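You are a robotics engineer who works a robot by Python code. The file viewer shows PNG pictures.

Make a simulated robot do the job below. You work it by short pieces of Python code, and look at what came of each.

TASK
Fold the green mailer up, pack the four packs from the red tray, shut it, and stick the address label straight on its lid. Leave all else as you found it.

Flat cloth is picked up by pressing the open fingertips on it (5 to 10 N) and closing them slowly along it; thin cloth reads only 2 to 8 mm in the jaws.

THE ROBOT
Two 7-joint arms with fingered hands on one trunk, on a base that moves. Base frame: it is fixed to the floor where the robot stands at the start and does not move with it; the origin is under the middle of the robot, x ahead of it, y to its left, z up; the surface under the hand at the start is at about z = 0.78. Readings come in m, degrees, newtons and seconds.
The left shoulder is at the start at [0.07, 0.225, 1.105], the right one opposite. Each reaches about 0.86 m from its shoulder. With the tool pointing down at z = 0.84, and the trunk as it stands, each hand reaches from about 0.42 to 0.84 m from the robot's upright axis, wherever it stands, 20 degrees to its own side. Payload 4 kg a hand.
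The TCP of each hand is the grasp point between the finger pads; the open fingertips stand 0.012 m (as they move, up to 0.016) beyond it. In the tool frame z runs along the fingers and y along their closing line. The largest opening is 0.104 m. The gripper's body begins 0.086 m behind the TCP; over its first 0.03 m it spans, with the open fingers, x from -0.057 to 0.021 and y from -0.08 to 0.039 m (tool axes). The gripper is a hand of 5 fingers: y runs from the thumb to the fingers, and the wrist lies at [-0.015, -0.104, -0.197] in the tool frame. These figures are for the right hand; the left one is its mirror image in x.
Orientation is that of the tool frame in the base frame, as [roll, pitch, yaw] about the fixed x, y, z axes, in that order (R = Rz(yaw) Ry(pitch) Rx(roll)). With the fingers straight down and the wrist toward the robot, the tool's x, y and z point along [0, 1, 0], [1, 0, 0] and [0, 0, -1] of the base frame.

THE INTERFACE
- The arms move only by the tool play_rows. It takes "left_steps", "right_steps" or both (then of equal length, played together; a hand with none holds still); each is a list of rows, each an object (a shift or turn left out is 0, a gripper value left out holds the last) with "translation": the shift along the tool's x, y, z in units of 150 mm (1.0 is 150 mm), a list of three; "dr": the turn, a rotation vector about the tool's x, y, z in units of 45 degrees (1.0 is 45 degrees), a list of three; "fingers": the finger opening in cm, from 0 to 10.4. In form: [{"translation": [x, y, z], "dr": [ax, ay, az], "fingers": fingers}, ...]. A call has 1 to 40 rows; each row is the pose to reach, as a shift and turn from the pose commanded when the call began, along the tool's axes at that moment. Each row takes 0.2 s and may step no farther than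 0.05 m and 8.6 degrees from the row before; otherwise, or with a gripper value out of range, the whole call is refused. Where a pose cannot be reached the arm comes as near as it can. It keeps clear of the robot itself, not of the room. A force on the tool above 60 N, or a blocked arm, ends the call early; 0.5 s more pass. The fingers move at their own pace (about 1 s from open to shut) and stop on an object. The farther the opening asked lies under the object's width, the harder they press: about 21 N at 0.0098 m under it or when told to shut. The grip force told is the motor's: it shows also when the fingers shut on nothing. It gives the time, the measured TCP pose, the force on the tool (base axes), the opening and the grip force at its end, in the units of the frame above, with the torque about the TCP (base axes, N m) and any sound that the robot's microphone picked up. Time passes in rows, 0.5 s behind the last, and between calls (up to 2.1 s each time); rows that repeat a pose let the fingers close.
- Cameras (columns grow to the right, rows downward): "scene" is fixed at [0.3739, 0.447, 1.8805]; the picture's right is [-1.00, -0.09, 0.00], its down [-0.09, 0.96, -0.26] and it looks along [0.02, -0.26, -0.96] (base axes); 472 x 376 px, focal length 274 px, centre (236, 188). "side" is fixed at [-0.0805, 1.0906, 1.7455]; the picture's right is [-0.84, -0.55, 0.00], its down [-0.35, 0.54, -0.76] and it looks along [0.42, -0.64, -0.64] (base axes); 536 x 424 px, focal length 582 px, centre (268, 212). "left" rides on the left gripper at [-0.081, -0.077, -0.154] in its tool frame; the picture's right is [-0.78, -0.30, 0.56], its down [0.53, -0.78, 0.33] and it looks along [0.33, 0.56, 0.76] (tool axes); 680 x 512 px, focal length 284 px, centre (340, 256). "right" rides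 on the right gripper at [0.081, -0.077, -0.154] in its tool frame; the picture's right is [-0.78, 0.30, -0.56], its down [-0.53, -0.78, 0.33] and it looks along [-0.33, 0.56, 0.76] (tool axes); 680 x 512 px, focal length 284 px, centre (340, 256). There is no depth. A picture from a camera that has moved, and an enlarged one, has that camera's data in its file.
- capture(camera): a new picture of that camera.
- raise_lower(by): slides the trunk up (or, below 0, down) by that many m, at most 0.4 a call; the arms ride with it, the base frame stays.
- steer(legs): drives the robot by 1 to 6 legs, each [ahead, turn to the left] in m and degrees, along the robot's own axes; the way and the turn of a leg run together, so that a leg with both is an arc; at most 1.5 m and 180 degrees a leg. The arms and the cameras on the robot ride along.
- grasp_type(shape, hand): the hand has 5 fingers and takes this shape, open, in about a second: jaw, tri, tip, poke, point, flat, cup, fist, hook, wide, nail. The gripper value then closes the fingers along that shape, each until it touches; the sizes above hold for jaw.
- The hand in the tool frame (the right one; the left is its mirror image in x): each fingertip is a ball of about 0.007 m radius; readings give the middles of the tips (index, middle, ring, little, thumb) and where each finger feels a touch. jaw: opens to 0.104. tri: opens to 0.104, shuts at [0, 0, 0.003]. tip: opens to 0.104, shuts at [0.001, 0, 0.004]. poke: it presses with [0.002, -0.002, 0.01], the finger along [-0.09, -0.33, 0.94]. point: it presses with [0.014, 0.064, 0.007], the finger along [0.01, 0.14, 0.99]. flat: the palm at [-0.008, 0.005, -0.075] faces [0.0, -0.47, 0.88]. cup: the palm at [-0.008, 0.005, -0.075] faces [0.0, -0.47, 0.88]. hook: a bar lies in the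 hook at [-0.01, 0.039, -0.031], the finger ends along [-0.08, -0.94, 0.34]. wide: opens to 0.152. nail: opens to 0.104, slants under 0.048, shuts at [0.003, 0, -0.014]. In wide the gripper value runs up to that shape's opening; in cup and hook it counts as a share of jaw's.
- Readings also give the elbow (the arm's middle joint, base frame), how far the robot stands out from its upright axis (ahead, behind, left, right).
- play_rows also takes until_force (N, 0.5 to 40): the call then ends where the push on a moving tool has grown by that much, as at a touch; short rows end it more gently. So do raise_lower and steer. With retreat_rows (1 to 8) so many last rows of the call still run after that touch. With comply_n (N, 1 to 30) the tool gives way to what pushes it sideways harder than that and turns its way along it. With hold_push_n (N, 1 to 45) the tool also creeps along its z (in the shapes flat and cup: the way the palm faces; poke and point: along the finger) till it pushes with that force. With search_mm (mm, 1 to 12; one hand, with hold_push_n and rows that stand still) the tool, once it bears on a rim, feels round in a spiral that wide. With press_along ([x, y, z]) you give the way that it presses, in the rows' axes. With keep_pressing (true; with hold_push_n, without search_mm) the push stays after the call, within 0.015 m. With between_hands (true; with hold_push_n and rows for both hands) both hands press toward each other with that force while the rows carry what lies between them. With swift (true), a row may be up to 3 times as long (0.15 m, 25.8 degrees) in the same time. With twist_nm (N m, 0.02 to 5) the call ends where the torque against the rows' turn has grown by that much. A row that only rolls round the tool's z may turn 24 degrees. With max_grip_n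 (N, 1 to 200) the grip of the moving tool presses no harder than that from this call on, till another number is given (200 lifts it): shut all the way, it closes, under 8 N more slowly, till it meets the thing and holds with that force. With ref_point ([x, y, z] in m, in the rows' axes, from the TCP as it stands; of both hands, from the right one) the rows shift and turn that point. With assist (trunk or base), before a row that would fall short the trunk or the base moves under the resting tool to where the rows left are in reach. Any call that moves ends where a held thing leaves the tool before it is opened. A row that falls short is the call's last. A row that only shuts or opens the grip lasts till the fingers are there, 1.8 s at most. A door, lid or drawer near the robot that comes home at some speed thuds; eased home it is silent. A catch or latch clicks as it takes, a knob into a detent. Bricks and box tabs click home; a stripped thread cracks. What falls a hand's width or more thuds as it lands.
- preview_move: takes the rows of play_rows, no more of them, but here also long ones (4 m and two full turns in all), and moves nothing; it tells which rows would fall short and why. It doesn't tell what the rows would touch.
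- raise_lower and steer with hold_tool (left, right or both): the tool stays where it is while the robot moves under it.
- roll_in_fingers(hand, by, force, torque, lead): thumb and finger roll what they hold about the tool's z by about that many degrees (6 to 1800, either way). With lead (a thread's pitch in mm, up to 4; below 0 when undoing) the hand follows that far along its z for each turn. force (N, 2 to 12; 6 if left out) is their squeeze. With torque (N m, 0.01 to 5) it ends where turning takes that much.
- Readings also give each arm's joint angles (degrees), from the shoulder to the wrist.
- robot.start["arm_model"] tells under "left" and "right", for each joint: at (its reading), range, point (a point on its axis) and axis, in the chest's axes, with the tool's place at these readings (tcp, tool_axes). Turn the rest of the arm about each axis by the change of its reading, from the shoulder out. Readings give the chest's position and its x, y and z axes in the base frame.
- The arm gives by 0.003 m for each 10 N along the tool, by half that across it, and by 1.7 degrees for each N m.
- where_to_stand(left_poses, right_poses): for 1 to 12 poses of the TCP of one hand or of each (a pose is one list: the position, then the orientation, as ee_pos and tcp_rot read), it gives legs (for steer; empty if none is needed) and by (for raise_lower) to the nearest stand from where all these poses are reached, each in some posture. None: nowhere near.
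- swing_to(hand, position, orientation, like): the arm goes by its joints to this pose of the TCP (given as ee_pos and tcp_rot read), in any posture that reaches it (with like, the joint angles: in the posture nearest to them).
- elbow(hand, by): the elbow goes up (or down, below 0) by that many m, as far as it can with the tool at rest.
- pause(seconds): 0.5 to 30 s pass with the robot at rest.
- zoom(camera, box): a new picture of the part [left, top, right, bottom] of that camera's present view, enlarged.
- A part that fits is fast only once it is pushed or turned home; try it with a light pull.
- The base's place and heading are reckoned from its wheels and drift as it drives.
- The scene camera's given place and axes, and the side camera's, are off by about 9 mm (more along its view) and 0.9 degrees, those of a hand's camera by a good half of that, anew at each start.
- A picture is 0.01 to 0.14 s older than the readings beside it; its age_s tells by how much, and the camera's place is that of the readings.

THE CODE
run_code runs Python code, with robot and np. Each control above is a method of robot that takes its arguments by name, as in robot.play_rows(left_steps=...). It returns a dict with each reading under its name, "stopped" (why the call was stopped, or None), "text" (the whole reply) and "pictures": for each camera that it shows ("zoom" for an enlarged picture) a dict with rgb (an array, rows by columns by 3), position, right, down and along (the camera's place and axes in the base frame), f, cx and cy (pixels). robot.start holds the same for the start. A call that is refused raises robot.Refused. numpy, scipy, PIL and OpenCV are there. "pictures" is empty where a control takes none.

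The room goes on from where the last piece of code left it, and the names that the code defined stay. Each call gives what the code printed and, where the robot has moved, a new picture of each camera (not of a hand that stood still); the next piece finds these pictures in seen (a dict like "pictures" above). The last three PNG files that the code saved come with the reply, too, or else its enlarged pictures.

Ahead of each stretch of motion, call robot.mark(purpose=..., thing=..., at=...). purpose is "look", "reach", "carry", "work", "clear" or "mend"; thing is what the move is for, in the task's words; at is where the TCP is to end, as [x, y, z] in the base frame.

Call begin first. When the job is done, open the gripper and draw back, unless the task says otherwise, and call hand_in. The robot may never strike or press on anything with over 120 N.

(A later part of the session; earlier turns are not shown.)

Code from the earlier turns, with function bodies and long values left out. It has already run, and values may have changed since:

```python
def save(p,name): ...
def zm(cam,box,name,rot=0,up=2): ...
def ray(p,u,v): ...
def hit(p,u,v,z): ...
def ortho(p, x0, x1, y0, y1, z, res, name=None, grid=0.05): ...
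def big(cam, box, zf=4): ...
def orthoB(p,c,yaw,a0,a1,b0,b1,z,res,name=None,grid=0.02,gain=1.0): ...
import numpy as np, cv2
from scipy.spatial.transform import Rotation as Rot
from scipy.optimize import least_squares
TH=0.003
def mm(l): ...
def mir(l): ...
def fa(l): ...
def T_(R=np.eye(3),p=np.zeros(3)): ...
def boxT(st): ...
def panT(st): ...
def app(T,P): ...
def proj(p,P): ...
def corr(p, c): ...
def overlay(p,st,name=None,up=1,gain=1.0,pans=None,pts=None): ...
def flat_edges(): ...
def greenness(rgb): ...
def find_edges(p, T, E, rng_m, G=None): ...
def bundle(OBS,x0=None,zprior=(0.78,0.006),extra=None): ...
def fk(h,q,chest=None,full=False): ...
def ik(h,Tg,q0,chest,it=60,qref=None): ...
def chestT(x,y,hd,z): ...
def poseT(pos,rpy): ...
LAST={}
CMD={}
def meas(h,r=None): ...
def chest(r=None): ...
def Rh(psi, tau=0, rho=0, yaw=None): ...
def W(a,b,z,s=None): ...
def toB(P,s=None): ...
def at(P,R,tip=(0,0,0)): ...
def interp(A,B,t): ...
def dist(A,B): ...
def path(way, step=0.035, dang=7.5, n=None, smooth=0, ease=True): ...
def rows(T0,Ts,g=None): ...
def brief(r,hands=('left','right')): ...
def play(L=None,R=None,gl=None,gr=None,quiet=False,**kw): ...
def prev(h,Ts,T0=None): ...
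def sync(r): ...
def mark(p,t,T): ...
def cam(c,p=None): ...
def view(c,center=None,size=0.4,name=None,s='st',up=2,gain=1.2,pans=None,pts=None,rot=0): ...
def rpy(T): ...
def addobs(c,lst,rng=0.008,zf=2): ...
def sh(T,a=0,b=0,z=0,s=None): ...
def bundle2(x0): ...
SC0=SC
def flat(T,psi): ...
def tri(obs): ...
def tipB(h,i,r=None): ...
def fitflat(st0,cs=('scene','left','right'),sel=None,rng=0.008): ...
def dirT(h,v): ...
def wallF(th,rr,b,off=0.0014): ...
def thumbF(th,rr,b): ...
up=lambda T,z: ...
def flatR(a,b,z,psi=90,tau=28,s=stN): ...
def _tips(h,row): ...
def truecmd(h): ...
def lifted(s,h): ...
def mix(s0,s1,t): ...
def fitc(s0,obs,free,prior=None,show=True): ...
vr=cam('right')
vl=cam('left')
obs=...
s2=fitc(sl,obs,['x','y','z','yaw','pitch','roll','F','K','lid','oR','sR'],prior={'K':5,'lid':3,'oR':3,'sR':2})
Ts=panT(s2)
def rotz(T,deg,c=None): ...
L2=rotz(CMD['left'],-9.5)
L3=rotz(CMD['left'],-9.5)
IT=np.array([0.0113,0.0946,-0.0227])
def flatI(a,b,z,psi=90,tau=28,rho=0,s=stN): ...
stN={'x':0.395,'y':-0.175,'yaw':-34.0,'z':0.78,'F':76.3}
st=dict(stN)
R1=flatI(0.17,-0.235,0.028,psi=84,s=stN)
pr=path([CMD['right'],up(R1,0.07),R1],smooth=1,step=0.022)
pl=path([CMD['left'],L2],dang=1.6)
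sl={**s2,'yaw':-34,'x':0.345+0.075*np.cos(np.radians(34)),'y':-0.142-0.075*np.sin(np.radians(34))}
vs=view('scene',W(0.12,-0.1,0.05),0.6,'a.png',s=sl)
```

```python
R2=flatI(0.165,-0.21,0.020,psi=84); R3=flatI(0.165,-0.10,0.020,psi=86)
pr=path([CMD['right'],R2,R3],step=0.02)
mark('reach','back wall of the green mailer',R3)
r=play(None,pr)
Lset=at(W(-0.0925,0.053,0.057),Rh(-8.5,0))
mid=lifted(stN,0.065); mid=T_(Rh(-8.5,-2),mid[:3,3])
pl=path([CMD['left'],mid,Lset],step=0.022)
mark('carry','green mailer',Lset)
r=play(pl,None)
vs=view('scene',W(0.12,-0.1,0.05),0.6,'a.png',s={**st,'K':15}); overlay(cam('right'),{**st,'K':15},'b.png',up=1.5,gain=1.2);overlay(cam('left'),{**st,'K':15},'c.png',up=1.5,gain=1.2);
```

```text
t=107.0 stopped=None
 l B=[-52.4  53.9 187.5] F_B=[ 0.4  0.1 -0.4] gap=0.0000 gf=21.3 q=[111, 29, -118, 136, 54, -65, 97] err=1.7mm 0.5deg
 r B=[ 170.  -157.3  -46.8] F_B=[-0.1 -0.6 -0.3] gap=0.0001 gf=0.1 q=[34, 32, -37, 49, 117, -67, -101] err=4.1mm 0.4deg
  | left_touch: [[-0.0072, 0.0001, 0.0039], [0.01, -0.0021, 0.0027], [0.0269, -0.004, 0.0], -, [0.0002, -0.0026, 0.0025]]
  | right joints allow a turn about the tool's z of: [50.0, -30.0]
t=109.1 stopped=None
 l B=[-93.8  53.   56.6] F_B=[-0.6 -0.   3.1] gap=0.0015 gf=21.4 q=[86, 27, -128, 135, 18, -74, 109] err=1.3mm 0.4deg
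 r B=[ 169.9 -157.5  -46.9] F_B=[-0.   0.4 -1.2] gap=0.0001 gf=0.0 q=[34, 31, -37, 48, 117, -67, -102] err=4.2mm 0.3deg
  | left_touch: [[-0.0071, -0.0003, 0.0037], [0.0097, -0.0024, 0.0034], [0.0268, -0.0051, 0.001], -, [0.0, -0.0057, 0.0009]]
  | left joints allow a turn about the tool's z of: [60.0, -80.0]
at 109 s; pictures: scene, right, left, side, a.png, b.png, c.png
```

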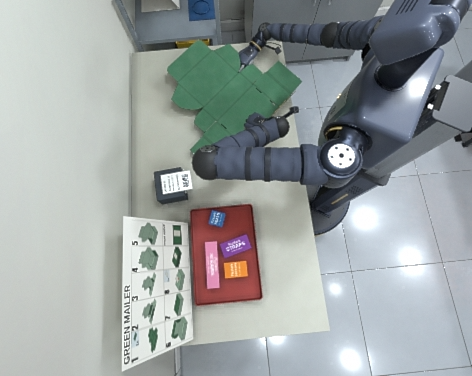

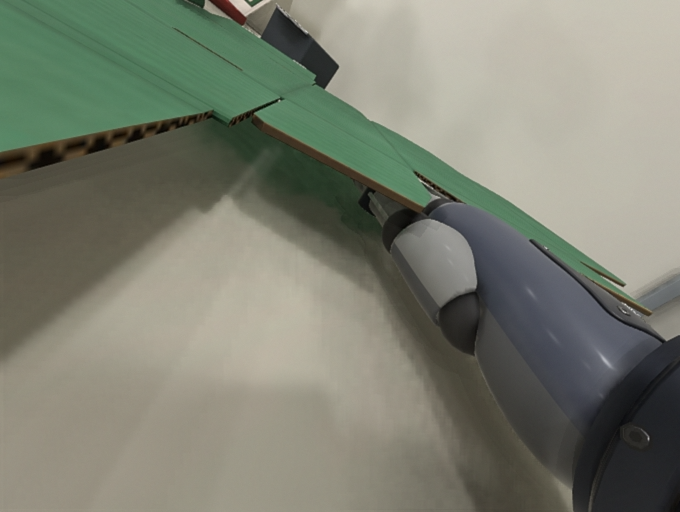

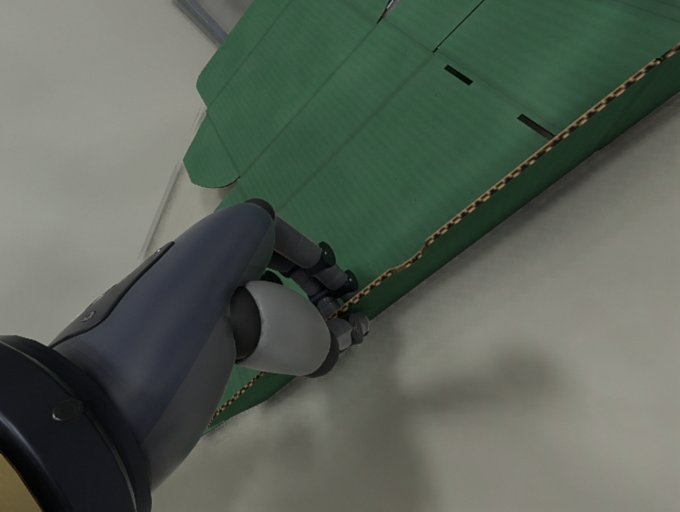

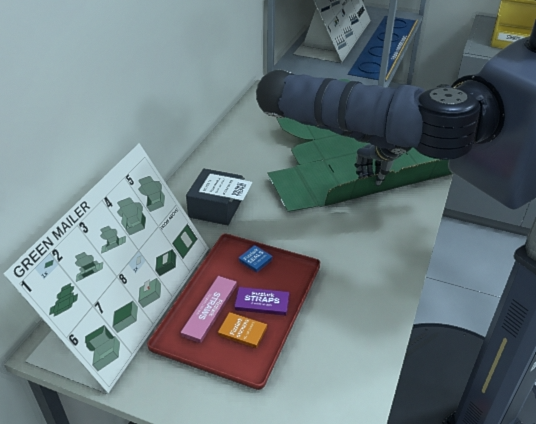

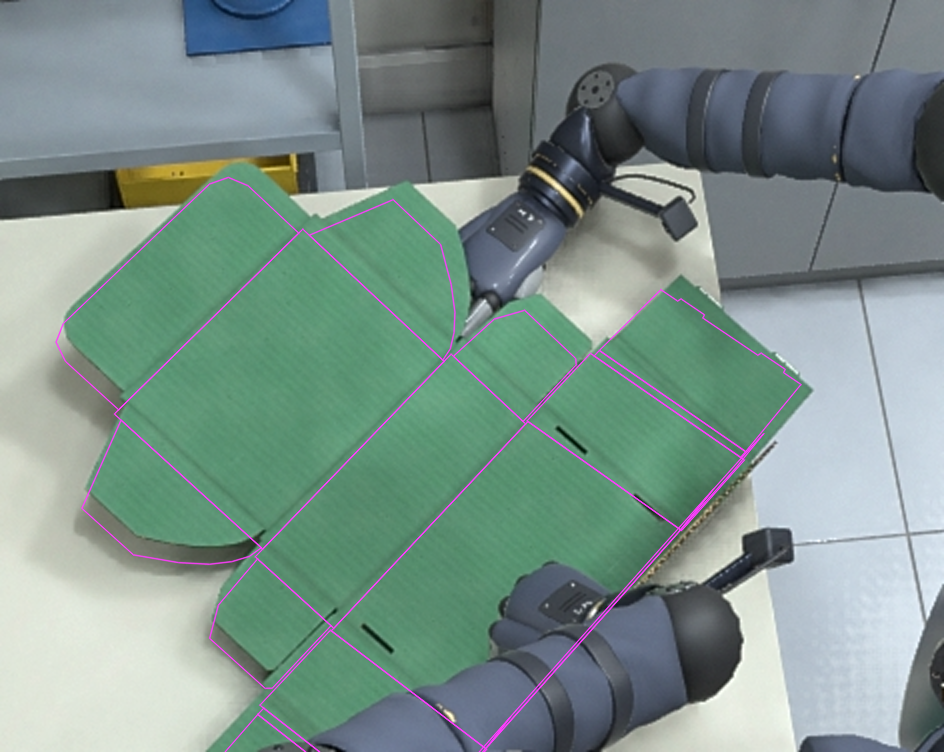

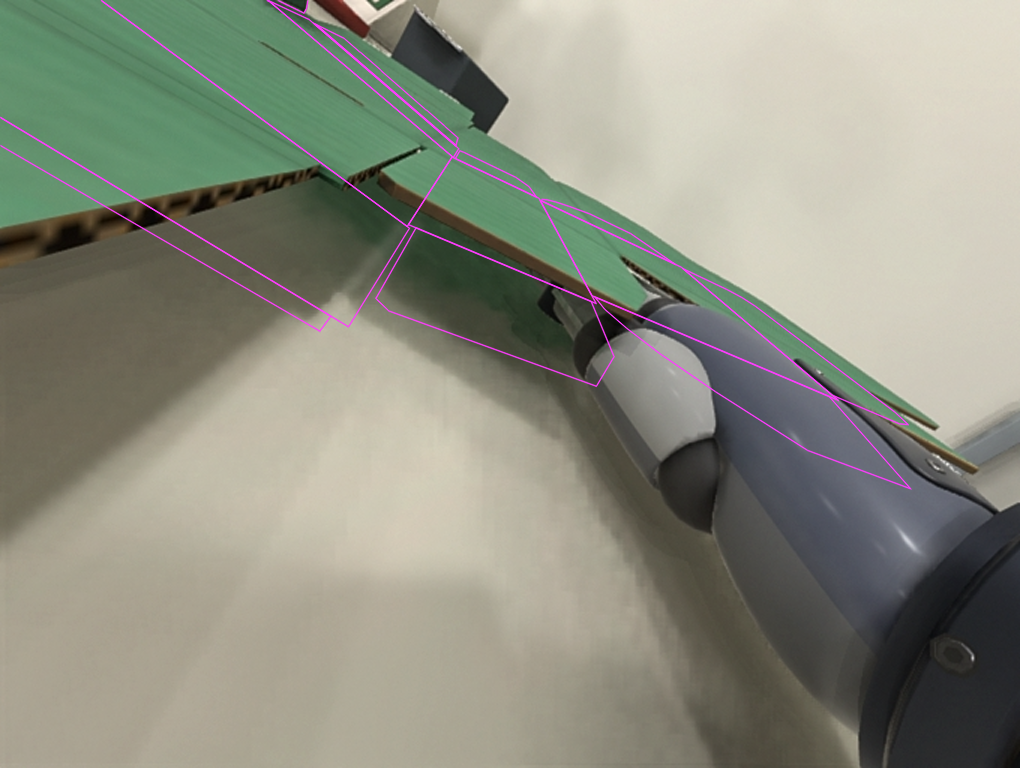

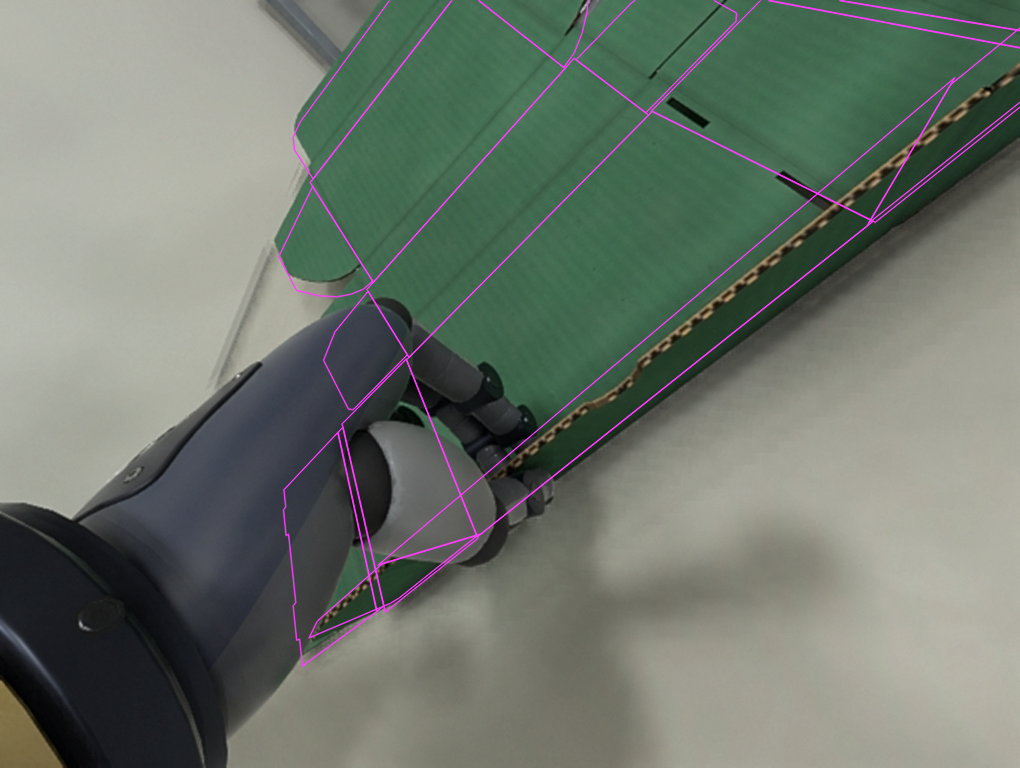

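```python
H1=at(W(-0.083,0.053,0.019),Rh(0,-6))
pl=[CMD['left']]*2+path([CMD['left'],at(W(-0.088,0.053,0.04),Rh(-4,-3)),H1],step=0.01)
mark('work','base of the green mailer, held down',H1)
r=play(pl,None,gl=[3,6,6])
r=play([CMD['left']]*6,None,hold_push_n=28,keep_pressing=True)
st=fitflat(st,cs=('scene','left','right'),sel=lambda P:-0.079<P[0]<0.079 and abs(P[1])>0.2)
vs=view('scene',W(0.05,-0.1,0.05),0.6,'a.png',s={**st,'K':22}); overlay(cam('right'),{**st,'K':22},'b.png',up=1.5,gain=1.2);overlay(cam('left'),{**st,'K':22},'c.png',up=1.5,gain=1.2);
```

```text
t=112.6 stopped=None
 l B=[-81.2  51.7  22.8] F_B=[-1.7  0.7  8. ] gap=0.0574 gf=0.1 q=[82, 24, -126, 127, 26, -73, 112] err=4.4mm 0.6deg
 r B=[ 169.9 -157.4  -47.1] F_B=[ 0.  -0.4 -2.1] gap=0.0001 gf=0.1 q=[34, 32, -37, 48, 117, -67, -101] err=4.4mm 0.4deg
  | left_touch: [[-0.0088, 0.038, 0.0103], [0.0073, 0.0364, 0.0115], -, -, [-0.0015, -0.0339, -0.0507]]
  | right_touch: [[0.0105, 0.0643, -0.0644], [-0.0081, 0.0402, -0.0836], -, -, -]
  | left joints allow a turn about the tool's z of: [60.0, -80.0]
t=114.3 stopped=None
 l B=[-81.4  52.7  19.7] F_B=[-5.1  4.7 28.6] gap=0.0583 gf=0.1 q=[81, 25, -126, 127, 23, -74, 113] err=0.0mm 0.0deg
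 r B=[ 169.6 -156.9  -45.7] F_B=[ 0.7  0.1 -4.5] gap=0.0960 gf=0.1 q=[34, 31, -37, 48, 117, -67, -101] err=4.2mm 0.1deg
  | left_mean force: [-0.99, 3.76, 24.15]
  | left_still pressing with: 28
  | left_touch: [[-0.0088, 0.0372, 0.0118], [0.0091, 0.0359, 0.0111], -, -, -]
  | right_mean force: [0.57, -0.53, -3.55]
  | right_touch: [[0.015, 0.0672, -0.0642], -, -, -, -]
  | left joints allow a turn about the tool's z of: [70.0, -80.0]
fit [  0.3965  -0.1832 -36.898 ] [36, 0, 10] med 0.93 shift [ 5.8 -6.   0. ]
at 114 s; pictures: scene, right, left, side, a.png, b.png, c.png
```

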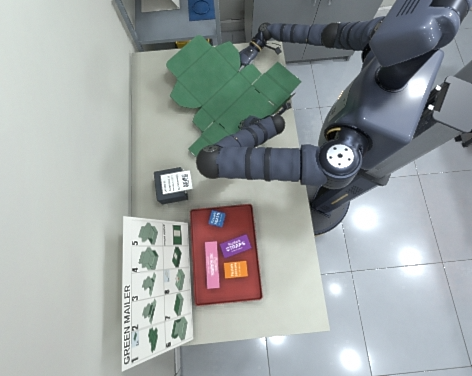

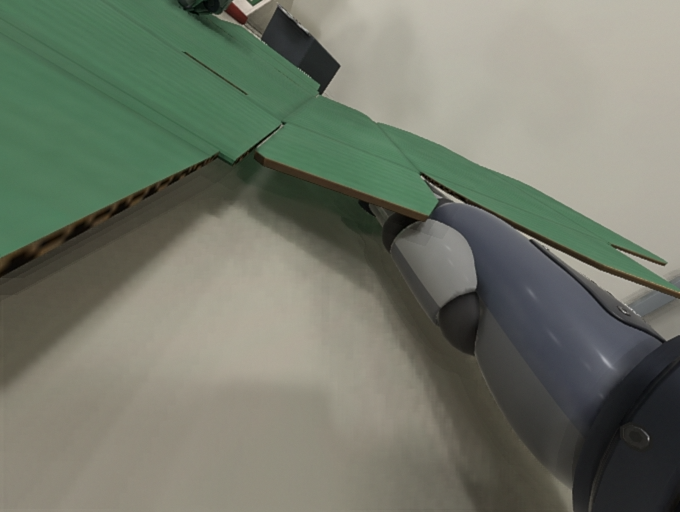

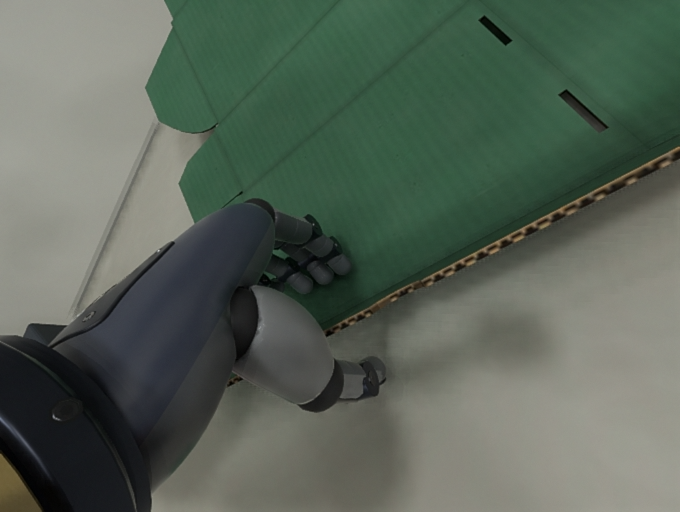

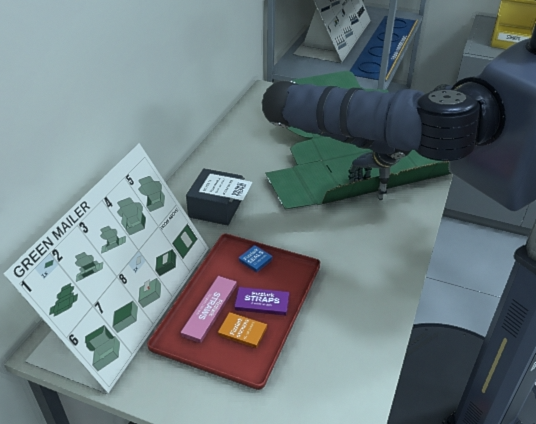

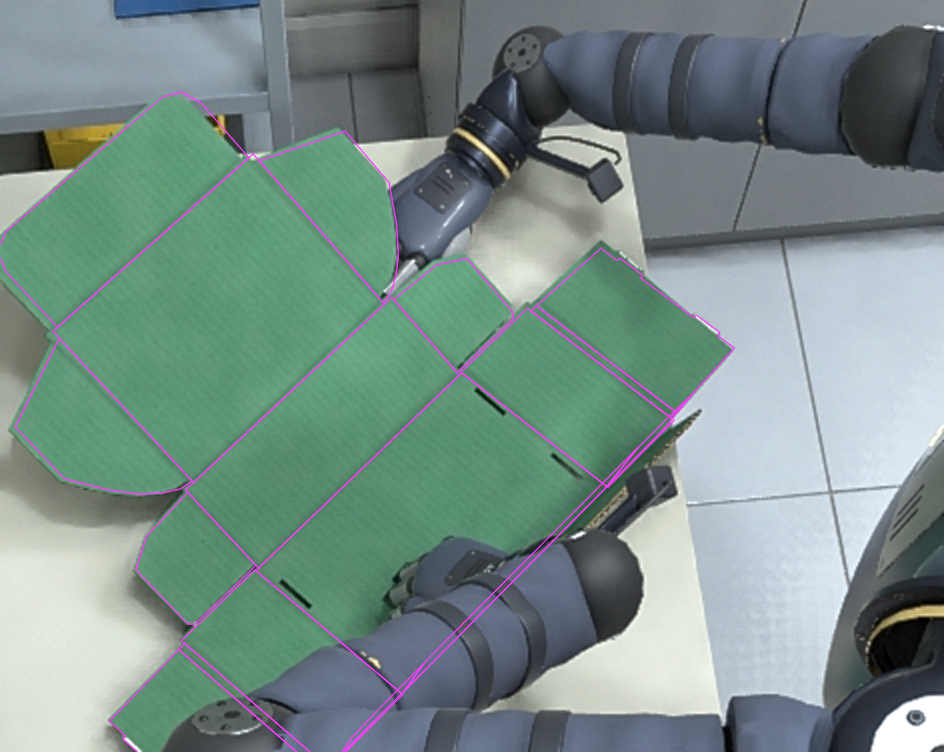

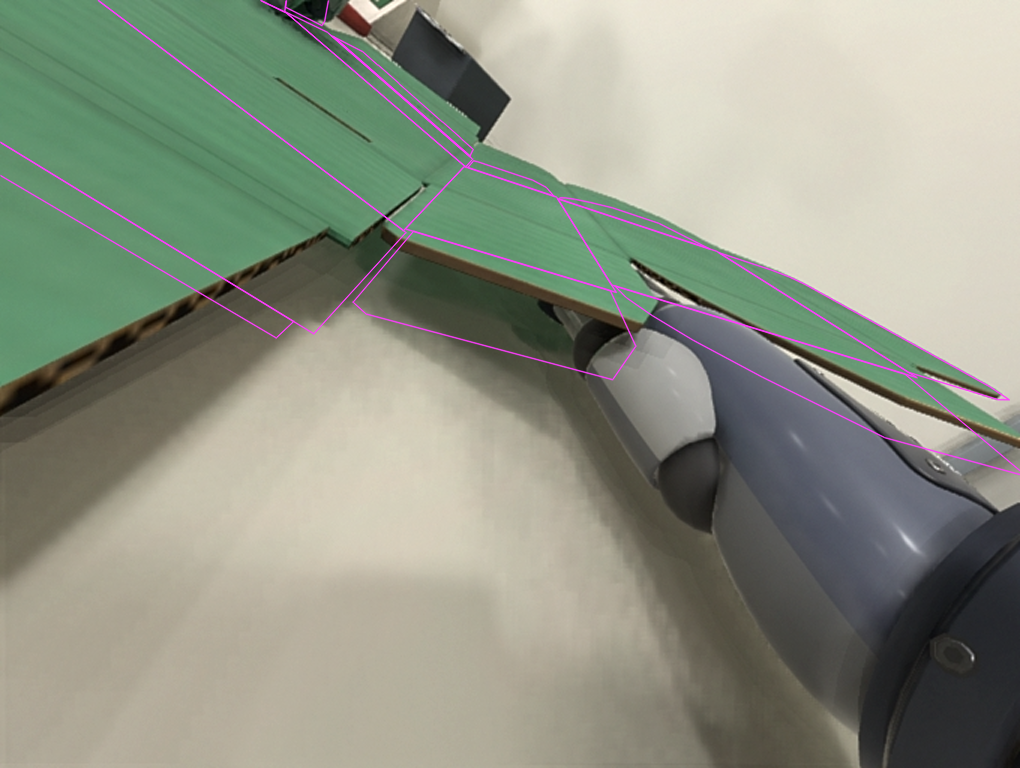

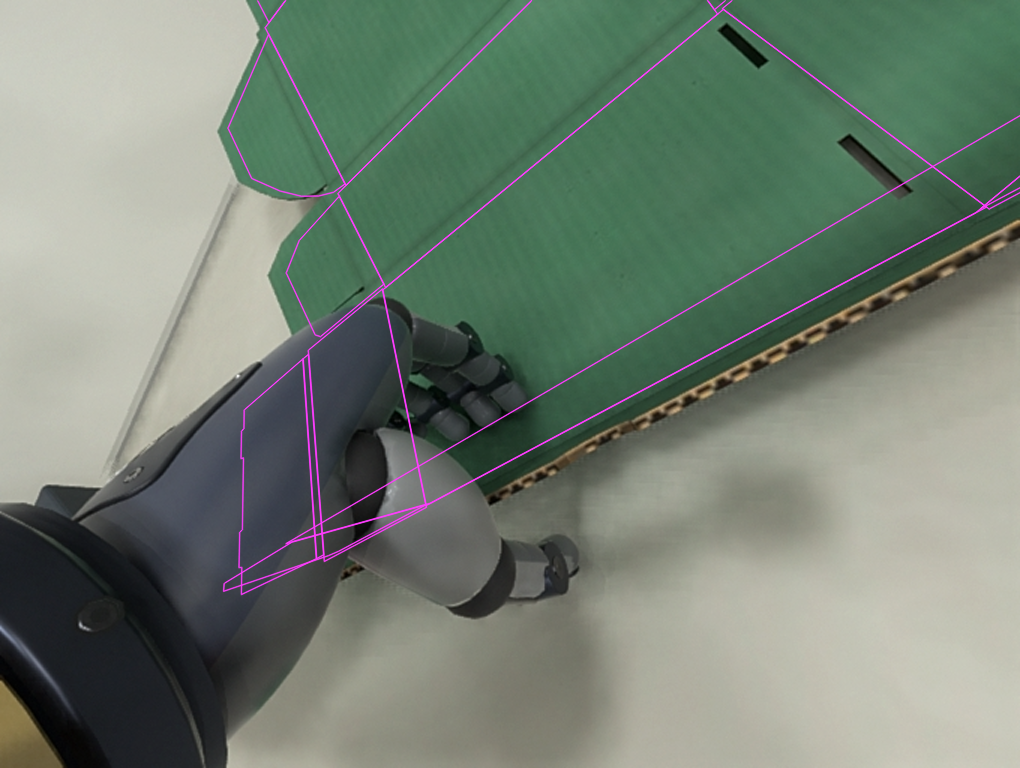

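```python
vr=cam('right'); vr['up']=1.5; vl=cam('left'); vl['up']=1.5
obs=[(vs,601,241,'iR',(74,-298)),(vs,735,349,'iR',(-74,-298)),(vs,339,128,'dR',(285,-188)),(vs,390,178,'dR',(232,-188)),(vs,9,431,'dL',(285,188)),(vs,60,483,'dL',(232,188)),
(vs,490,401,'base',(42,-118,2.7)),(vs,566,465,'base',(-42,-118,2.7)),(vs,295,593,'base',(42,118,2.7)),(vs,701,410,'eFR',(-145,-197)),
(vr,351,241,'oR',(81,-210)),(vr,385,231,'eKR',(87,-197)),(vr,640,322,'eKR',(145,-197)),(vr,427,184,'base',(81,-122,2.7)),
(vl,743,46,'base',(42,-118,2.7)),(vl,875,166,'base',(-42,-118,2.7)),(vl,218,132,'dL',(285,188)),(vl,268,275,'eKL',(145,197)),(vl,598,437,'F',(-163.5,-11))]
s2=fitc({**st,'K':18,'F':60,'pitch':-4},obs,['x','y','z','yaw','pitch','roll','F','K','lid','oR','sR','eKR','dR'],prior={'lid':8,'oR':3,'sR':2,'eKR':8,'dR':8})
overlay(vs,s2,'a.png',up=2); overlay(vl,s2,'b.png',up=1.5,gain=1.3)
sf={**s2,'z':0.78,'pitch':0,'roll':0}
for i in range(5): print(np.round(toB(app(meas('left'),LAST['r']['left_fingertips'][i]),sf)*1000,1),np.round(toB(app(meas('right'),LAST['r']['right_fingertips'][i]),sf)*1000,1))
print(np.round(toB(app(panT(s2)['F'],[-0.162,0.053,0.0015]),sf)*1000,1), np.round(app(np.linalg.inv(meas('left')),app(panT(s2)['F'],[-0.162,0.053,0.0015]))*1000,1))
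```

```text
{'x': (0.3966, 0.0006), 'y': (-0.1758, 0.0007), 'z': (0.7888, 0.0015), 'yaw': (-36.7, 0.2), 'pitch': (-3.9, 0.9), 'roll': (-0.2, 0.5), 'F': (69.9, 1.9), 'K': (15.4, 2.4), 'lid': (-0.2, 2.6), 'oR': (1.0, 1.1), 'sR': (-0.3, 1.6), 'eKR': (1.1, 1.9), 'dR': (4.5, 3.3)} res mm [1.  0.3 1.3 3.2 0.3 1.1 1.7 1.7 1.8 0.8 0.8 2.  0.8 1.  2.  3.1 0.1 0.2 7.3]
[-50.9  44.6  13.2] [163.4 -75.4  20.9]
[-50.4  61.4  13. ] [186.7 -64.4  20.9]
[-50.3  78.2  17. ] [207.7 -74.8  21.4]
[-47.1  93.4  29.2] [230.6 -98.8  21.5]
[-123.5   46.5   19.9] [ 134.4 -121.3   22. ]
[-112.9   53.3   80.1] [  5.7 -31.  -58.5]
at 114 s; pictures: a.png, b.png
```

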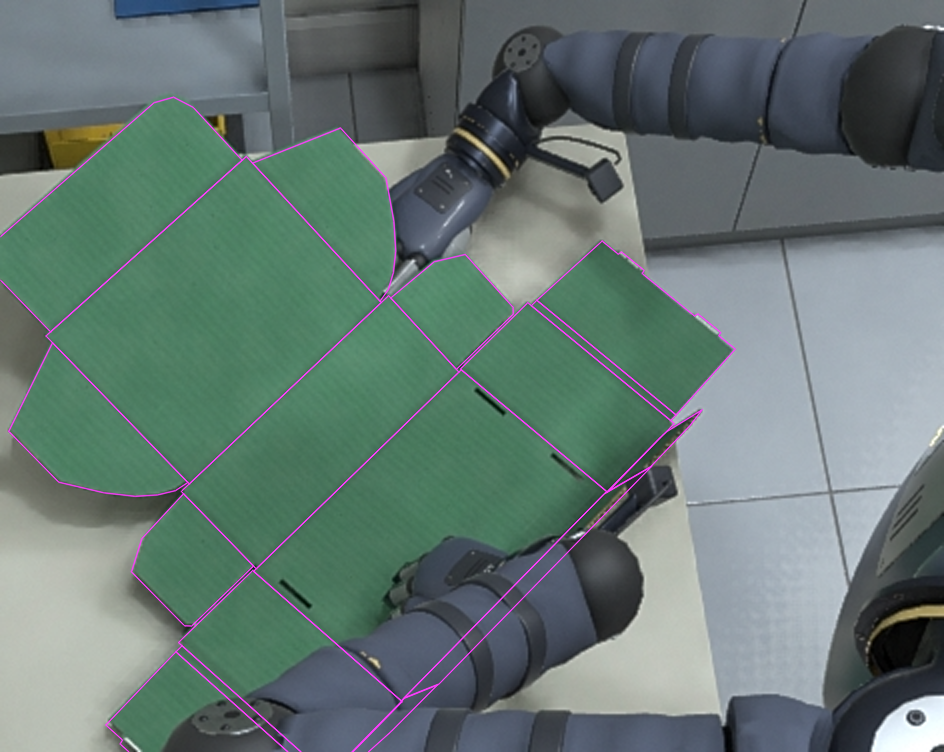

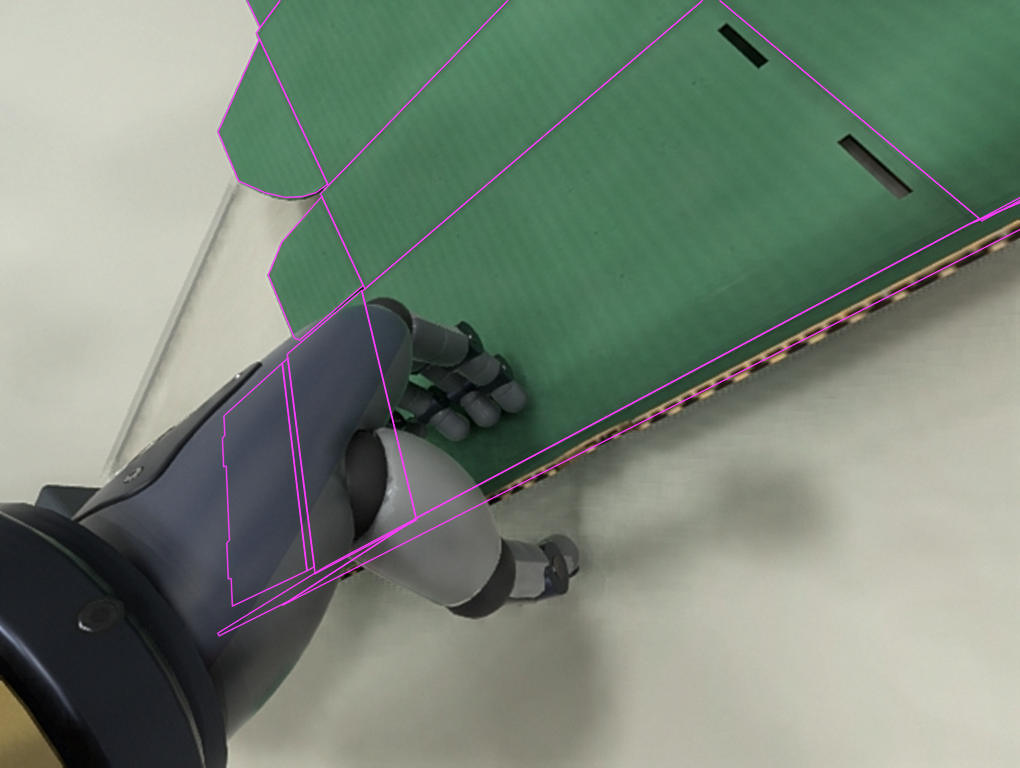

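```python
st={**sf,'F':70,'K':20,'lid':0,'oR':0,'sR':0,'eKR':0,'dR':0}
CMD['left']=truecmd('left'); print(np.round(toB(CMD['left'][:3,3])*1000,1))
Hm=meas('left'); hb=toB(Hm[:3,3])
Ha=at(W(hb[0],0.055,0.034),Rh(0,-5)); Hb=at(W(hb[0]+0.003,0.055,0.017),Rh(0,-4))
pl=path([CMD['left'],Ha],n=3)+[Ha]+path([Ha,Hb],n=3)
mark('mend','base of the green mailer, held down',Hb)
r=play(pl,None,gl=[6,6,8,10,10])
r=play([CMD['left']]*7,None,hold_push_n=34,keep_pressing=True)
vs=view('scene',W(0.05,-0.1,0.05),0.6,'a.png'); overlay(cam('right'),st,'b.png',up=1.5,gain=1.2);overlay(cam('left'),st,'c.png',up=1.5,gain=1.2);
```

```text
[-87.2  49.1   7.3]
t=121.0 stopped=None
 l B=[-82.4  55.   23.2] F_B=[-2.7 -0.1 11.5] gap=0.0940 gf=0.0 q=[82, 26, -127, 128, 21, -72, 111] err=6.2mm 1.0deg
 r B=[ 175.7 -150.5  -47.4] F_B=[ 0.2  0.5 -2.3] gap=0.0000 gf=0.1 q=[34, 32, -37, 49, 117, -67, -101] err=3.9mm 0.5deg
  | left_touch: [-, [0.0094, 0.0575, 0.0116], -, -, [-0.0046, -0.0308, -0.0531]]
  | right_touch: [-, [-0.0081, 0.0703, -0.0656], -, -, -]
  | left joints allow a turn about the tool's z of: [60.0, -90.0]
t=122.9 stopped=None
 l B=[-80.5  52.9  16.4] F_B=[-10.3   3.1  33.3] gap=0.0947 gf=0.0 q=[80, 26, -128, 127, 17, -74, 112] err=0.0mm 0.0deg
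 r B=[ 175.4 -150.8  -47.9] F_B=[ 1.8 -0.5 -8.2] gap=0.0000 gf=0.0 q=[34, 32, -37, 49, 116, -66, -101] err=4.5mm 0.4deg
  | left_mean force: [-4.39, 6.55, 27.39]
  | left_still pressing with: 34
  | left_touch: [-, [0.0092, 0.0582, 0.0109], -, -, [-0.009, -0.0287, -0.0609]]
  | right_mean force: [0.97, -2.08, -6.78]
  | right_touch: [-, -, -, -, [0.0492, 0.06, -0.049]]
  | left joints allow a turn about the tool's z of: [60.0, -90.0]
at 123 s; pictures: scene, right, left, side, a.png, b.png, c.png
```

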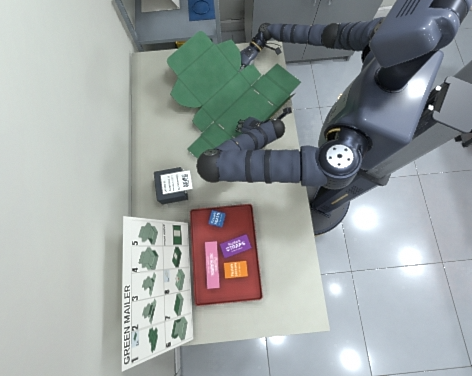

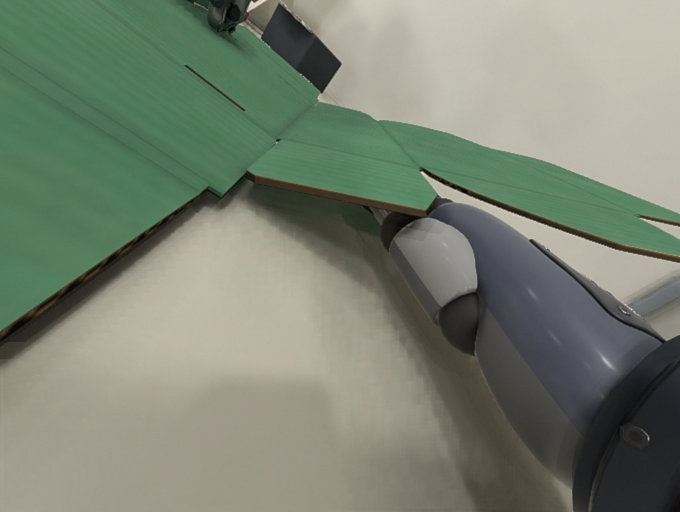

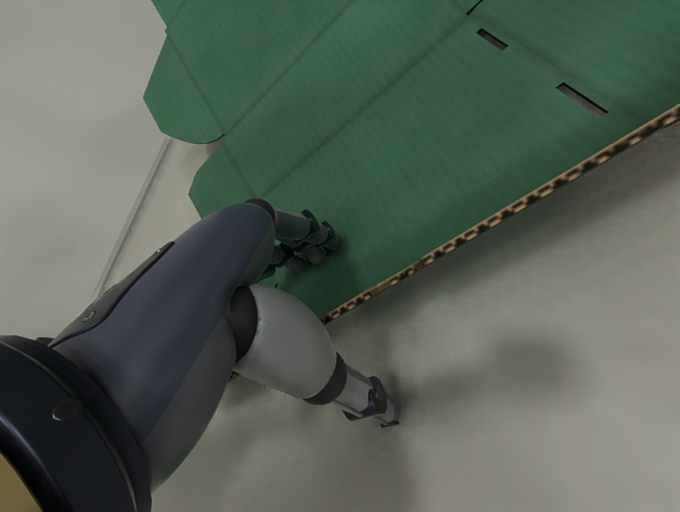

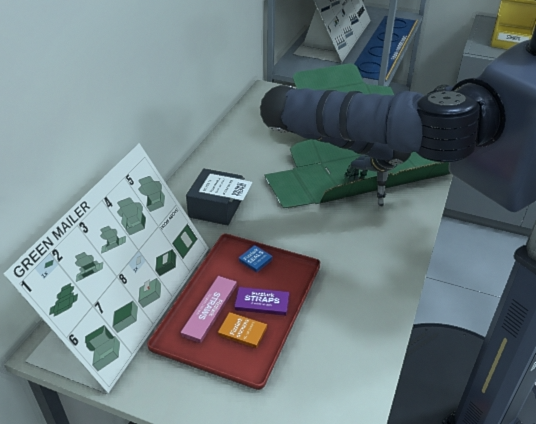

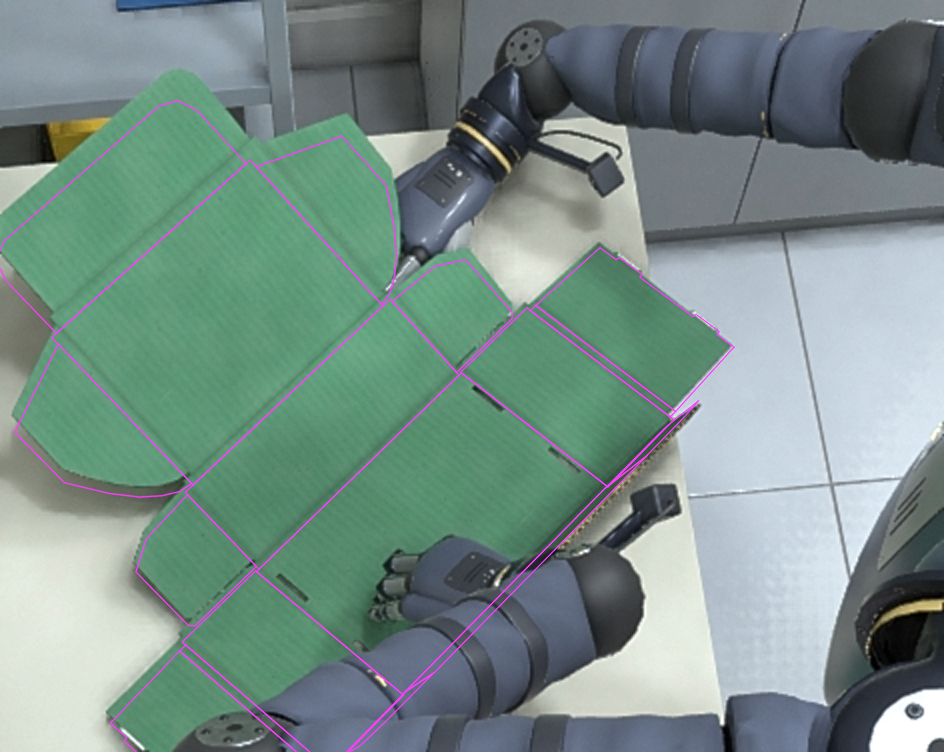

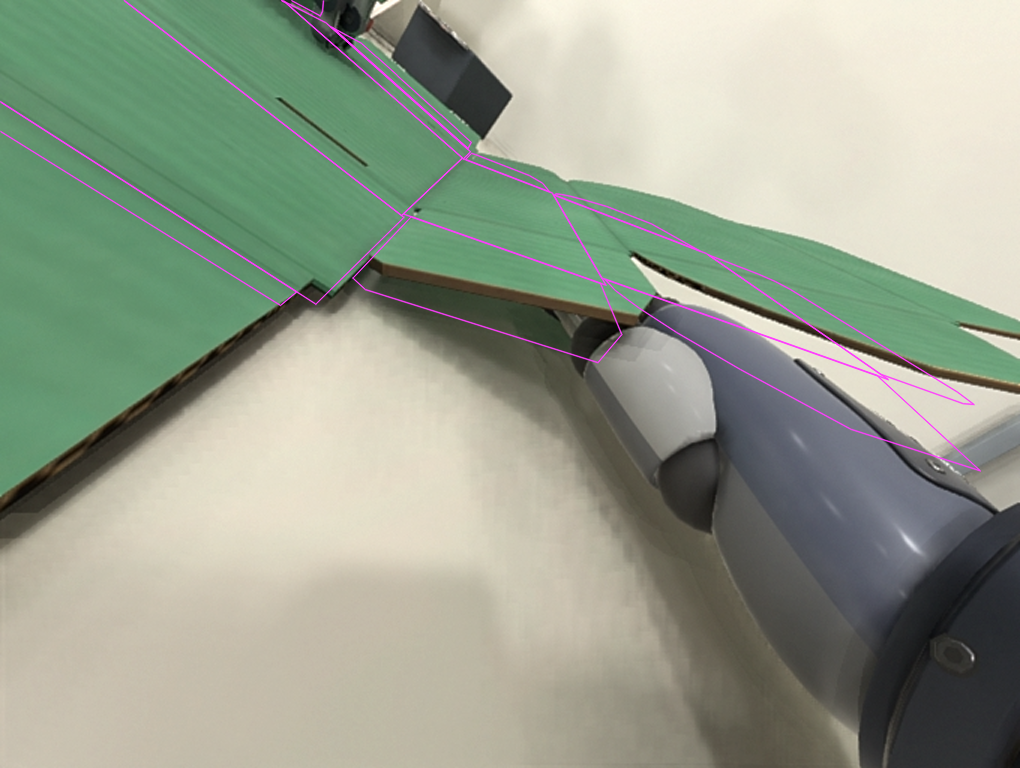

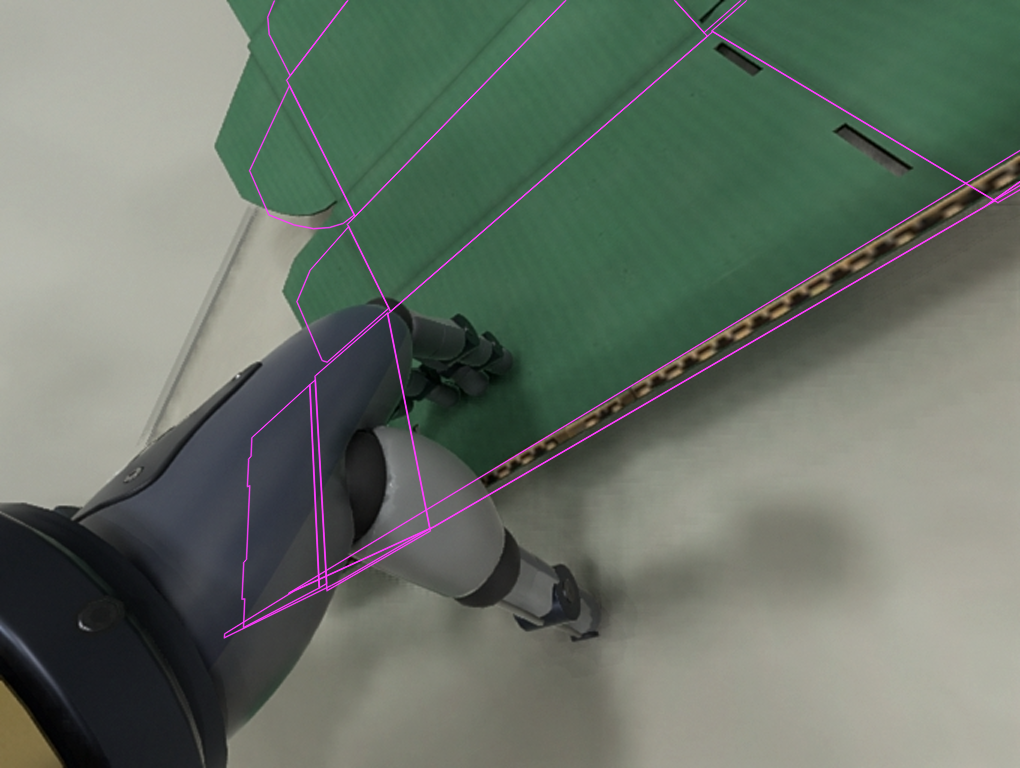

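```python
st=fitflat(st,cs=('scene','right'),sel=lambda P:-0.079<P[0]<0.079 and abs(P[1])>0.2,rng=0.005)
SPH=np.array([[0.012,0.096,-0.024,.007],[-0.0116,0.106,-0.0205,.007],[-0.033,0.098,-0.024,.007],[-0.055,0.076,-0.036,.007],[0.041,0.056,-0.047,.0077],
 [0.010,0.062,-0.055,.0095],[-0.009,0.066,-0.055,.0095],[0.008,0.030,-0.078,.011],[0.04,0.034,-0.056,.009],[0.033,0.005,-0.07,.011],[-0.045,0.015,-0.08,.011],[-0.05,0.048,-0.058,.009],[-0.04,-0.03,-0.095,.018],[0.02,-0.025,-0.09,.016],[0.081,-0.077,-0.154,.022],[-0.015,-0.104,-0.197,.045]])
IT=SPH[0,:3]
def sweepK(th,rho,tau,ri,bi=-0.070,psi=88,verbose=False):
    t=np.radians(th); u=np.array([np.cos(t),0,np.sin(t)]); n=np.array([-np.sin(t),0,np.cos(t)]); h=np.array([0.0794,0,0.0015])
    p=h+u*ri+[0,bi,0]; T=flatI(*p,psi,tau,rho,s=st)
    P=toB(app(T,SPH[:,:3])); lead=(P-h)@n+SPH[:,3]+0.0014; rigid=P[:,1]>-0.128
    k=np.argmax(np.where(rigid,lead,-9)); p=p-n*lead[k]; T=flatI(*p,psi,tau,rho,s=st); P=toB(app(T,SPH[:,:3]))
    if verbose: print(th,'lead',k,'r=%.0f'%(1000*(P[k]-h)@u),'soft',np.round(1000*(lead-lead[k])[(~rigid)&(P[:,1]>-0.2)].max()),'low',np.round(1000*(P[:,2]-SPH[:,3]).min()),'idx',np.round(P[0]*1000))
    return T
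tab=[(36,6,28,0.098),(46,20,28,0.096),(60,38,26,0.092),(75,54,21,0.088),(90,62,15,0.084),(107,58,14,0.08),(122,50,14,0.076),(137,42,14,0.074)]
KS=[sweepK(*a,verbose=True) for a in tab]
print(np.round(toB(app(CMD['right'],IT))*1000))
pr=path([CMD['right']]+KS[:7],step=0.011,dang=5,smooth=1); print(len(pr),prev('right',pr)[:200])
```

```text
fit [  0.4005  -0.1785 -37.1127] [37, 17] med 0.47 shift [4.7 0.2 0. ]
36 lead 4 r=76 soft -1.0 low 15.0 idx [177. -70.  34.]
46 lead 4 r=85 soft 0.0 low 14.0 idx [173. -70.  44.]
60 lead 4 r=99 soft 1.0 low 16.0 idx [159. -70.  62.]
75 lead 4 r=113 soft 1.0 low 21.0 idx [130. -70.  79.]
90 lead 4 r=117 soft -1.0 low 23.0 idx [ 92. -70.  86.]
107 lead 0 r=80 soft -6.0 low 21.0 idx [ 64. -70.  80.]
122 lead 0 r=76 soft -10.0 low 17.0 idx [ 46. -70.  70.]
137 lead 1 r=50 soft -14.0 low 12.0 idx [ 31. -70.  59.]
[162. -77.  22.]
21 every row is in reach
right fingertips at the last pose, as now bent (base frame): [[0.392, -0.262, 0.846], [0.412, -0.262, 0.83], [0.418, -0.28, 0.816], [0.418, -0.31, 0.803], [0.361, -0.291, 0.883]]
at 123 s; pictures: scene, side, 365_zoom.png
```

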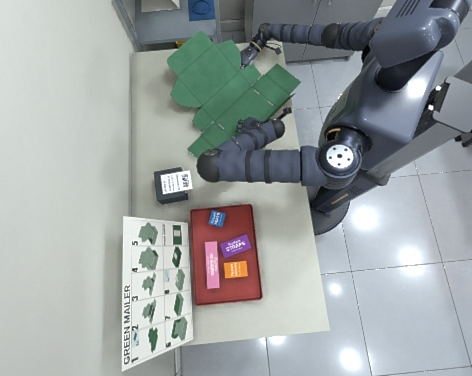

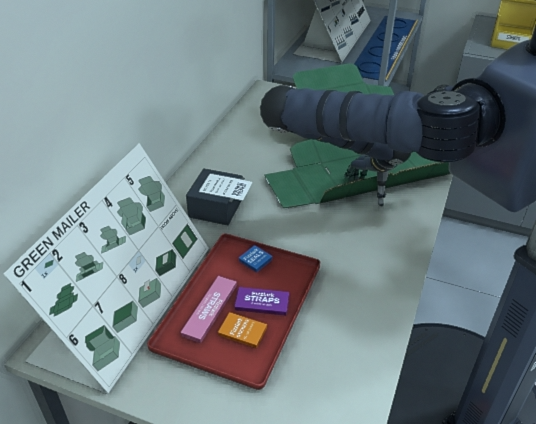

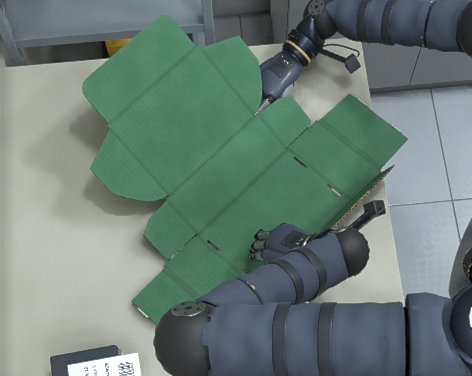

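```python
tab=[(37,6,28,0.092),(47,20,28,0.089),(60,38,25,0.086),(75,54,19,0.082),(90,62,13,0.08),(107,56,13,0.078),(122,46,14,0.076),(137,36,14,0.074)]
KS=[sweepK(*a) for a in tab]
CMD['right']=truecmd('right')
pr=path([CMD['right']]+KS[:7],step=0.011,dang=5,smooth=1)
mark('work','back wall of the green mailer',pr[-1])
r=play(None,pr)
s2={**st,'K':120}
vs=view('scene',W(0.0,-0.05,0.1),0.6,'a.png',s=s2); overlay(cam('right'),s2,'b.png',up=1.5,gain=1.2);view('side',W(0,0,0.1),0.6,'c.png',s=s2,gain=1.5);
```

```text
t=127.9 stopped=None
 l B=[-81.1  52.8  14.1] F_B=[ 0.4  0.5 33.5] gap=0.0990 gf=0.1 q=[79, 26, -128, 126, 14, -74, 112] err=5.1mm 1.4deg
 r B=[  18.6 -157.7   35. ] F_B=[ 2.1 -0.1  1.6] gap=0.0958 gf=0.1 q=[31, 44, -46, 76, 118, -78, -44] err=3.4mm 0.4deg
  | left_still pressing with: 34
  | left_touch: [-, [0.0077, 0.0615, 0.0108], -, -, [-0.0101, -0.0223, -0.0651]]
  | right_touch: [[0.0153, 0.0961, -0.0227], [-0.0105, 0.1065, -0.0149], -, -, [0.0479, 0.0582, -0.0397]]
  | right joints allow a turn about the tool's z of: [220.0, -60.0]
at 128 s; pictures: scene, right, left, side, a.png, b.png, c.png
```

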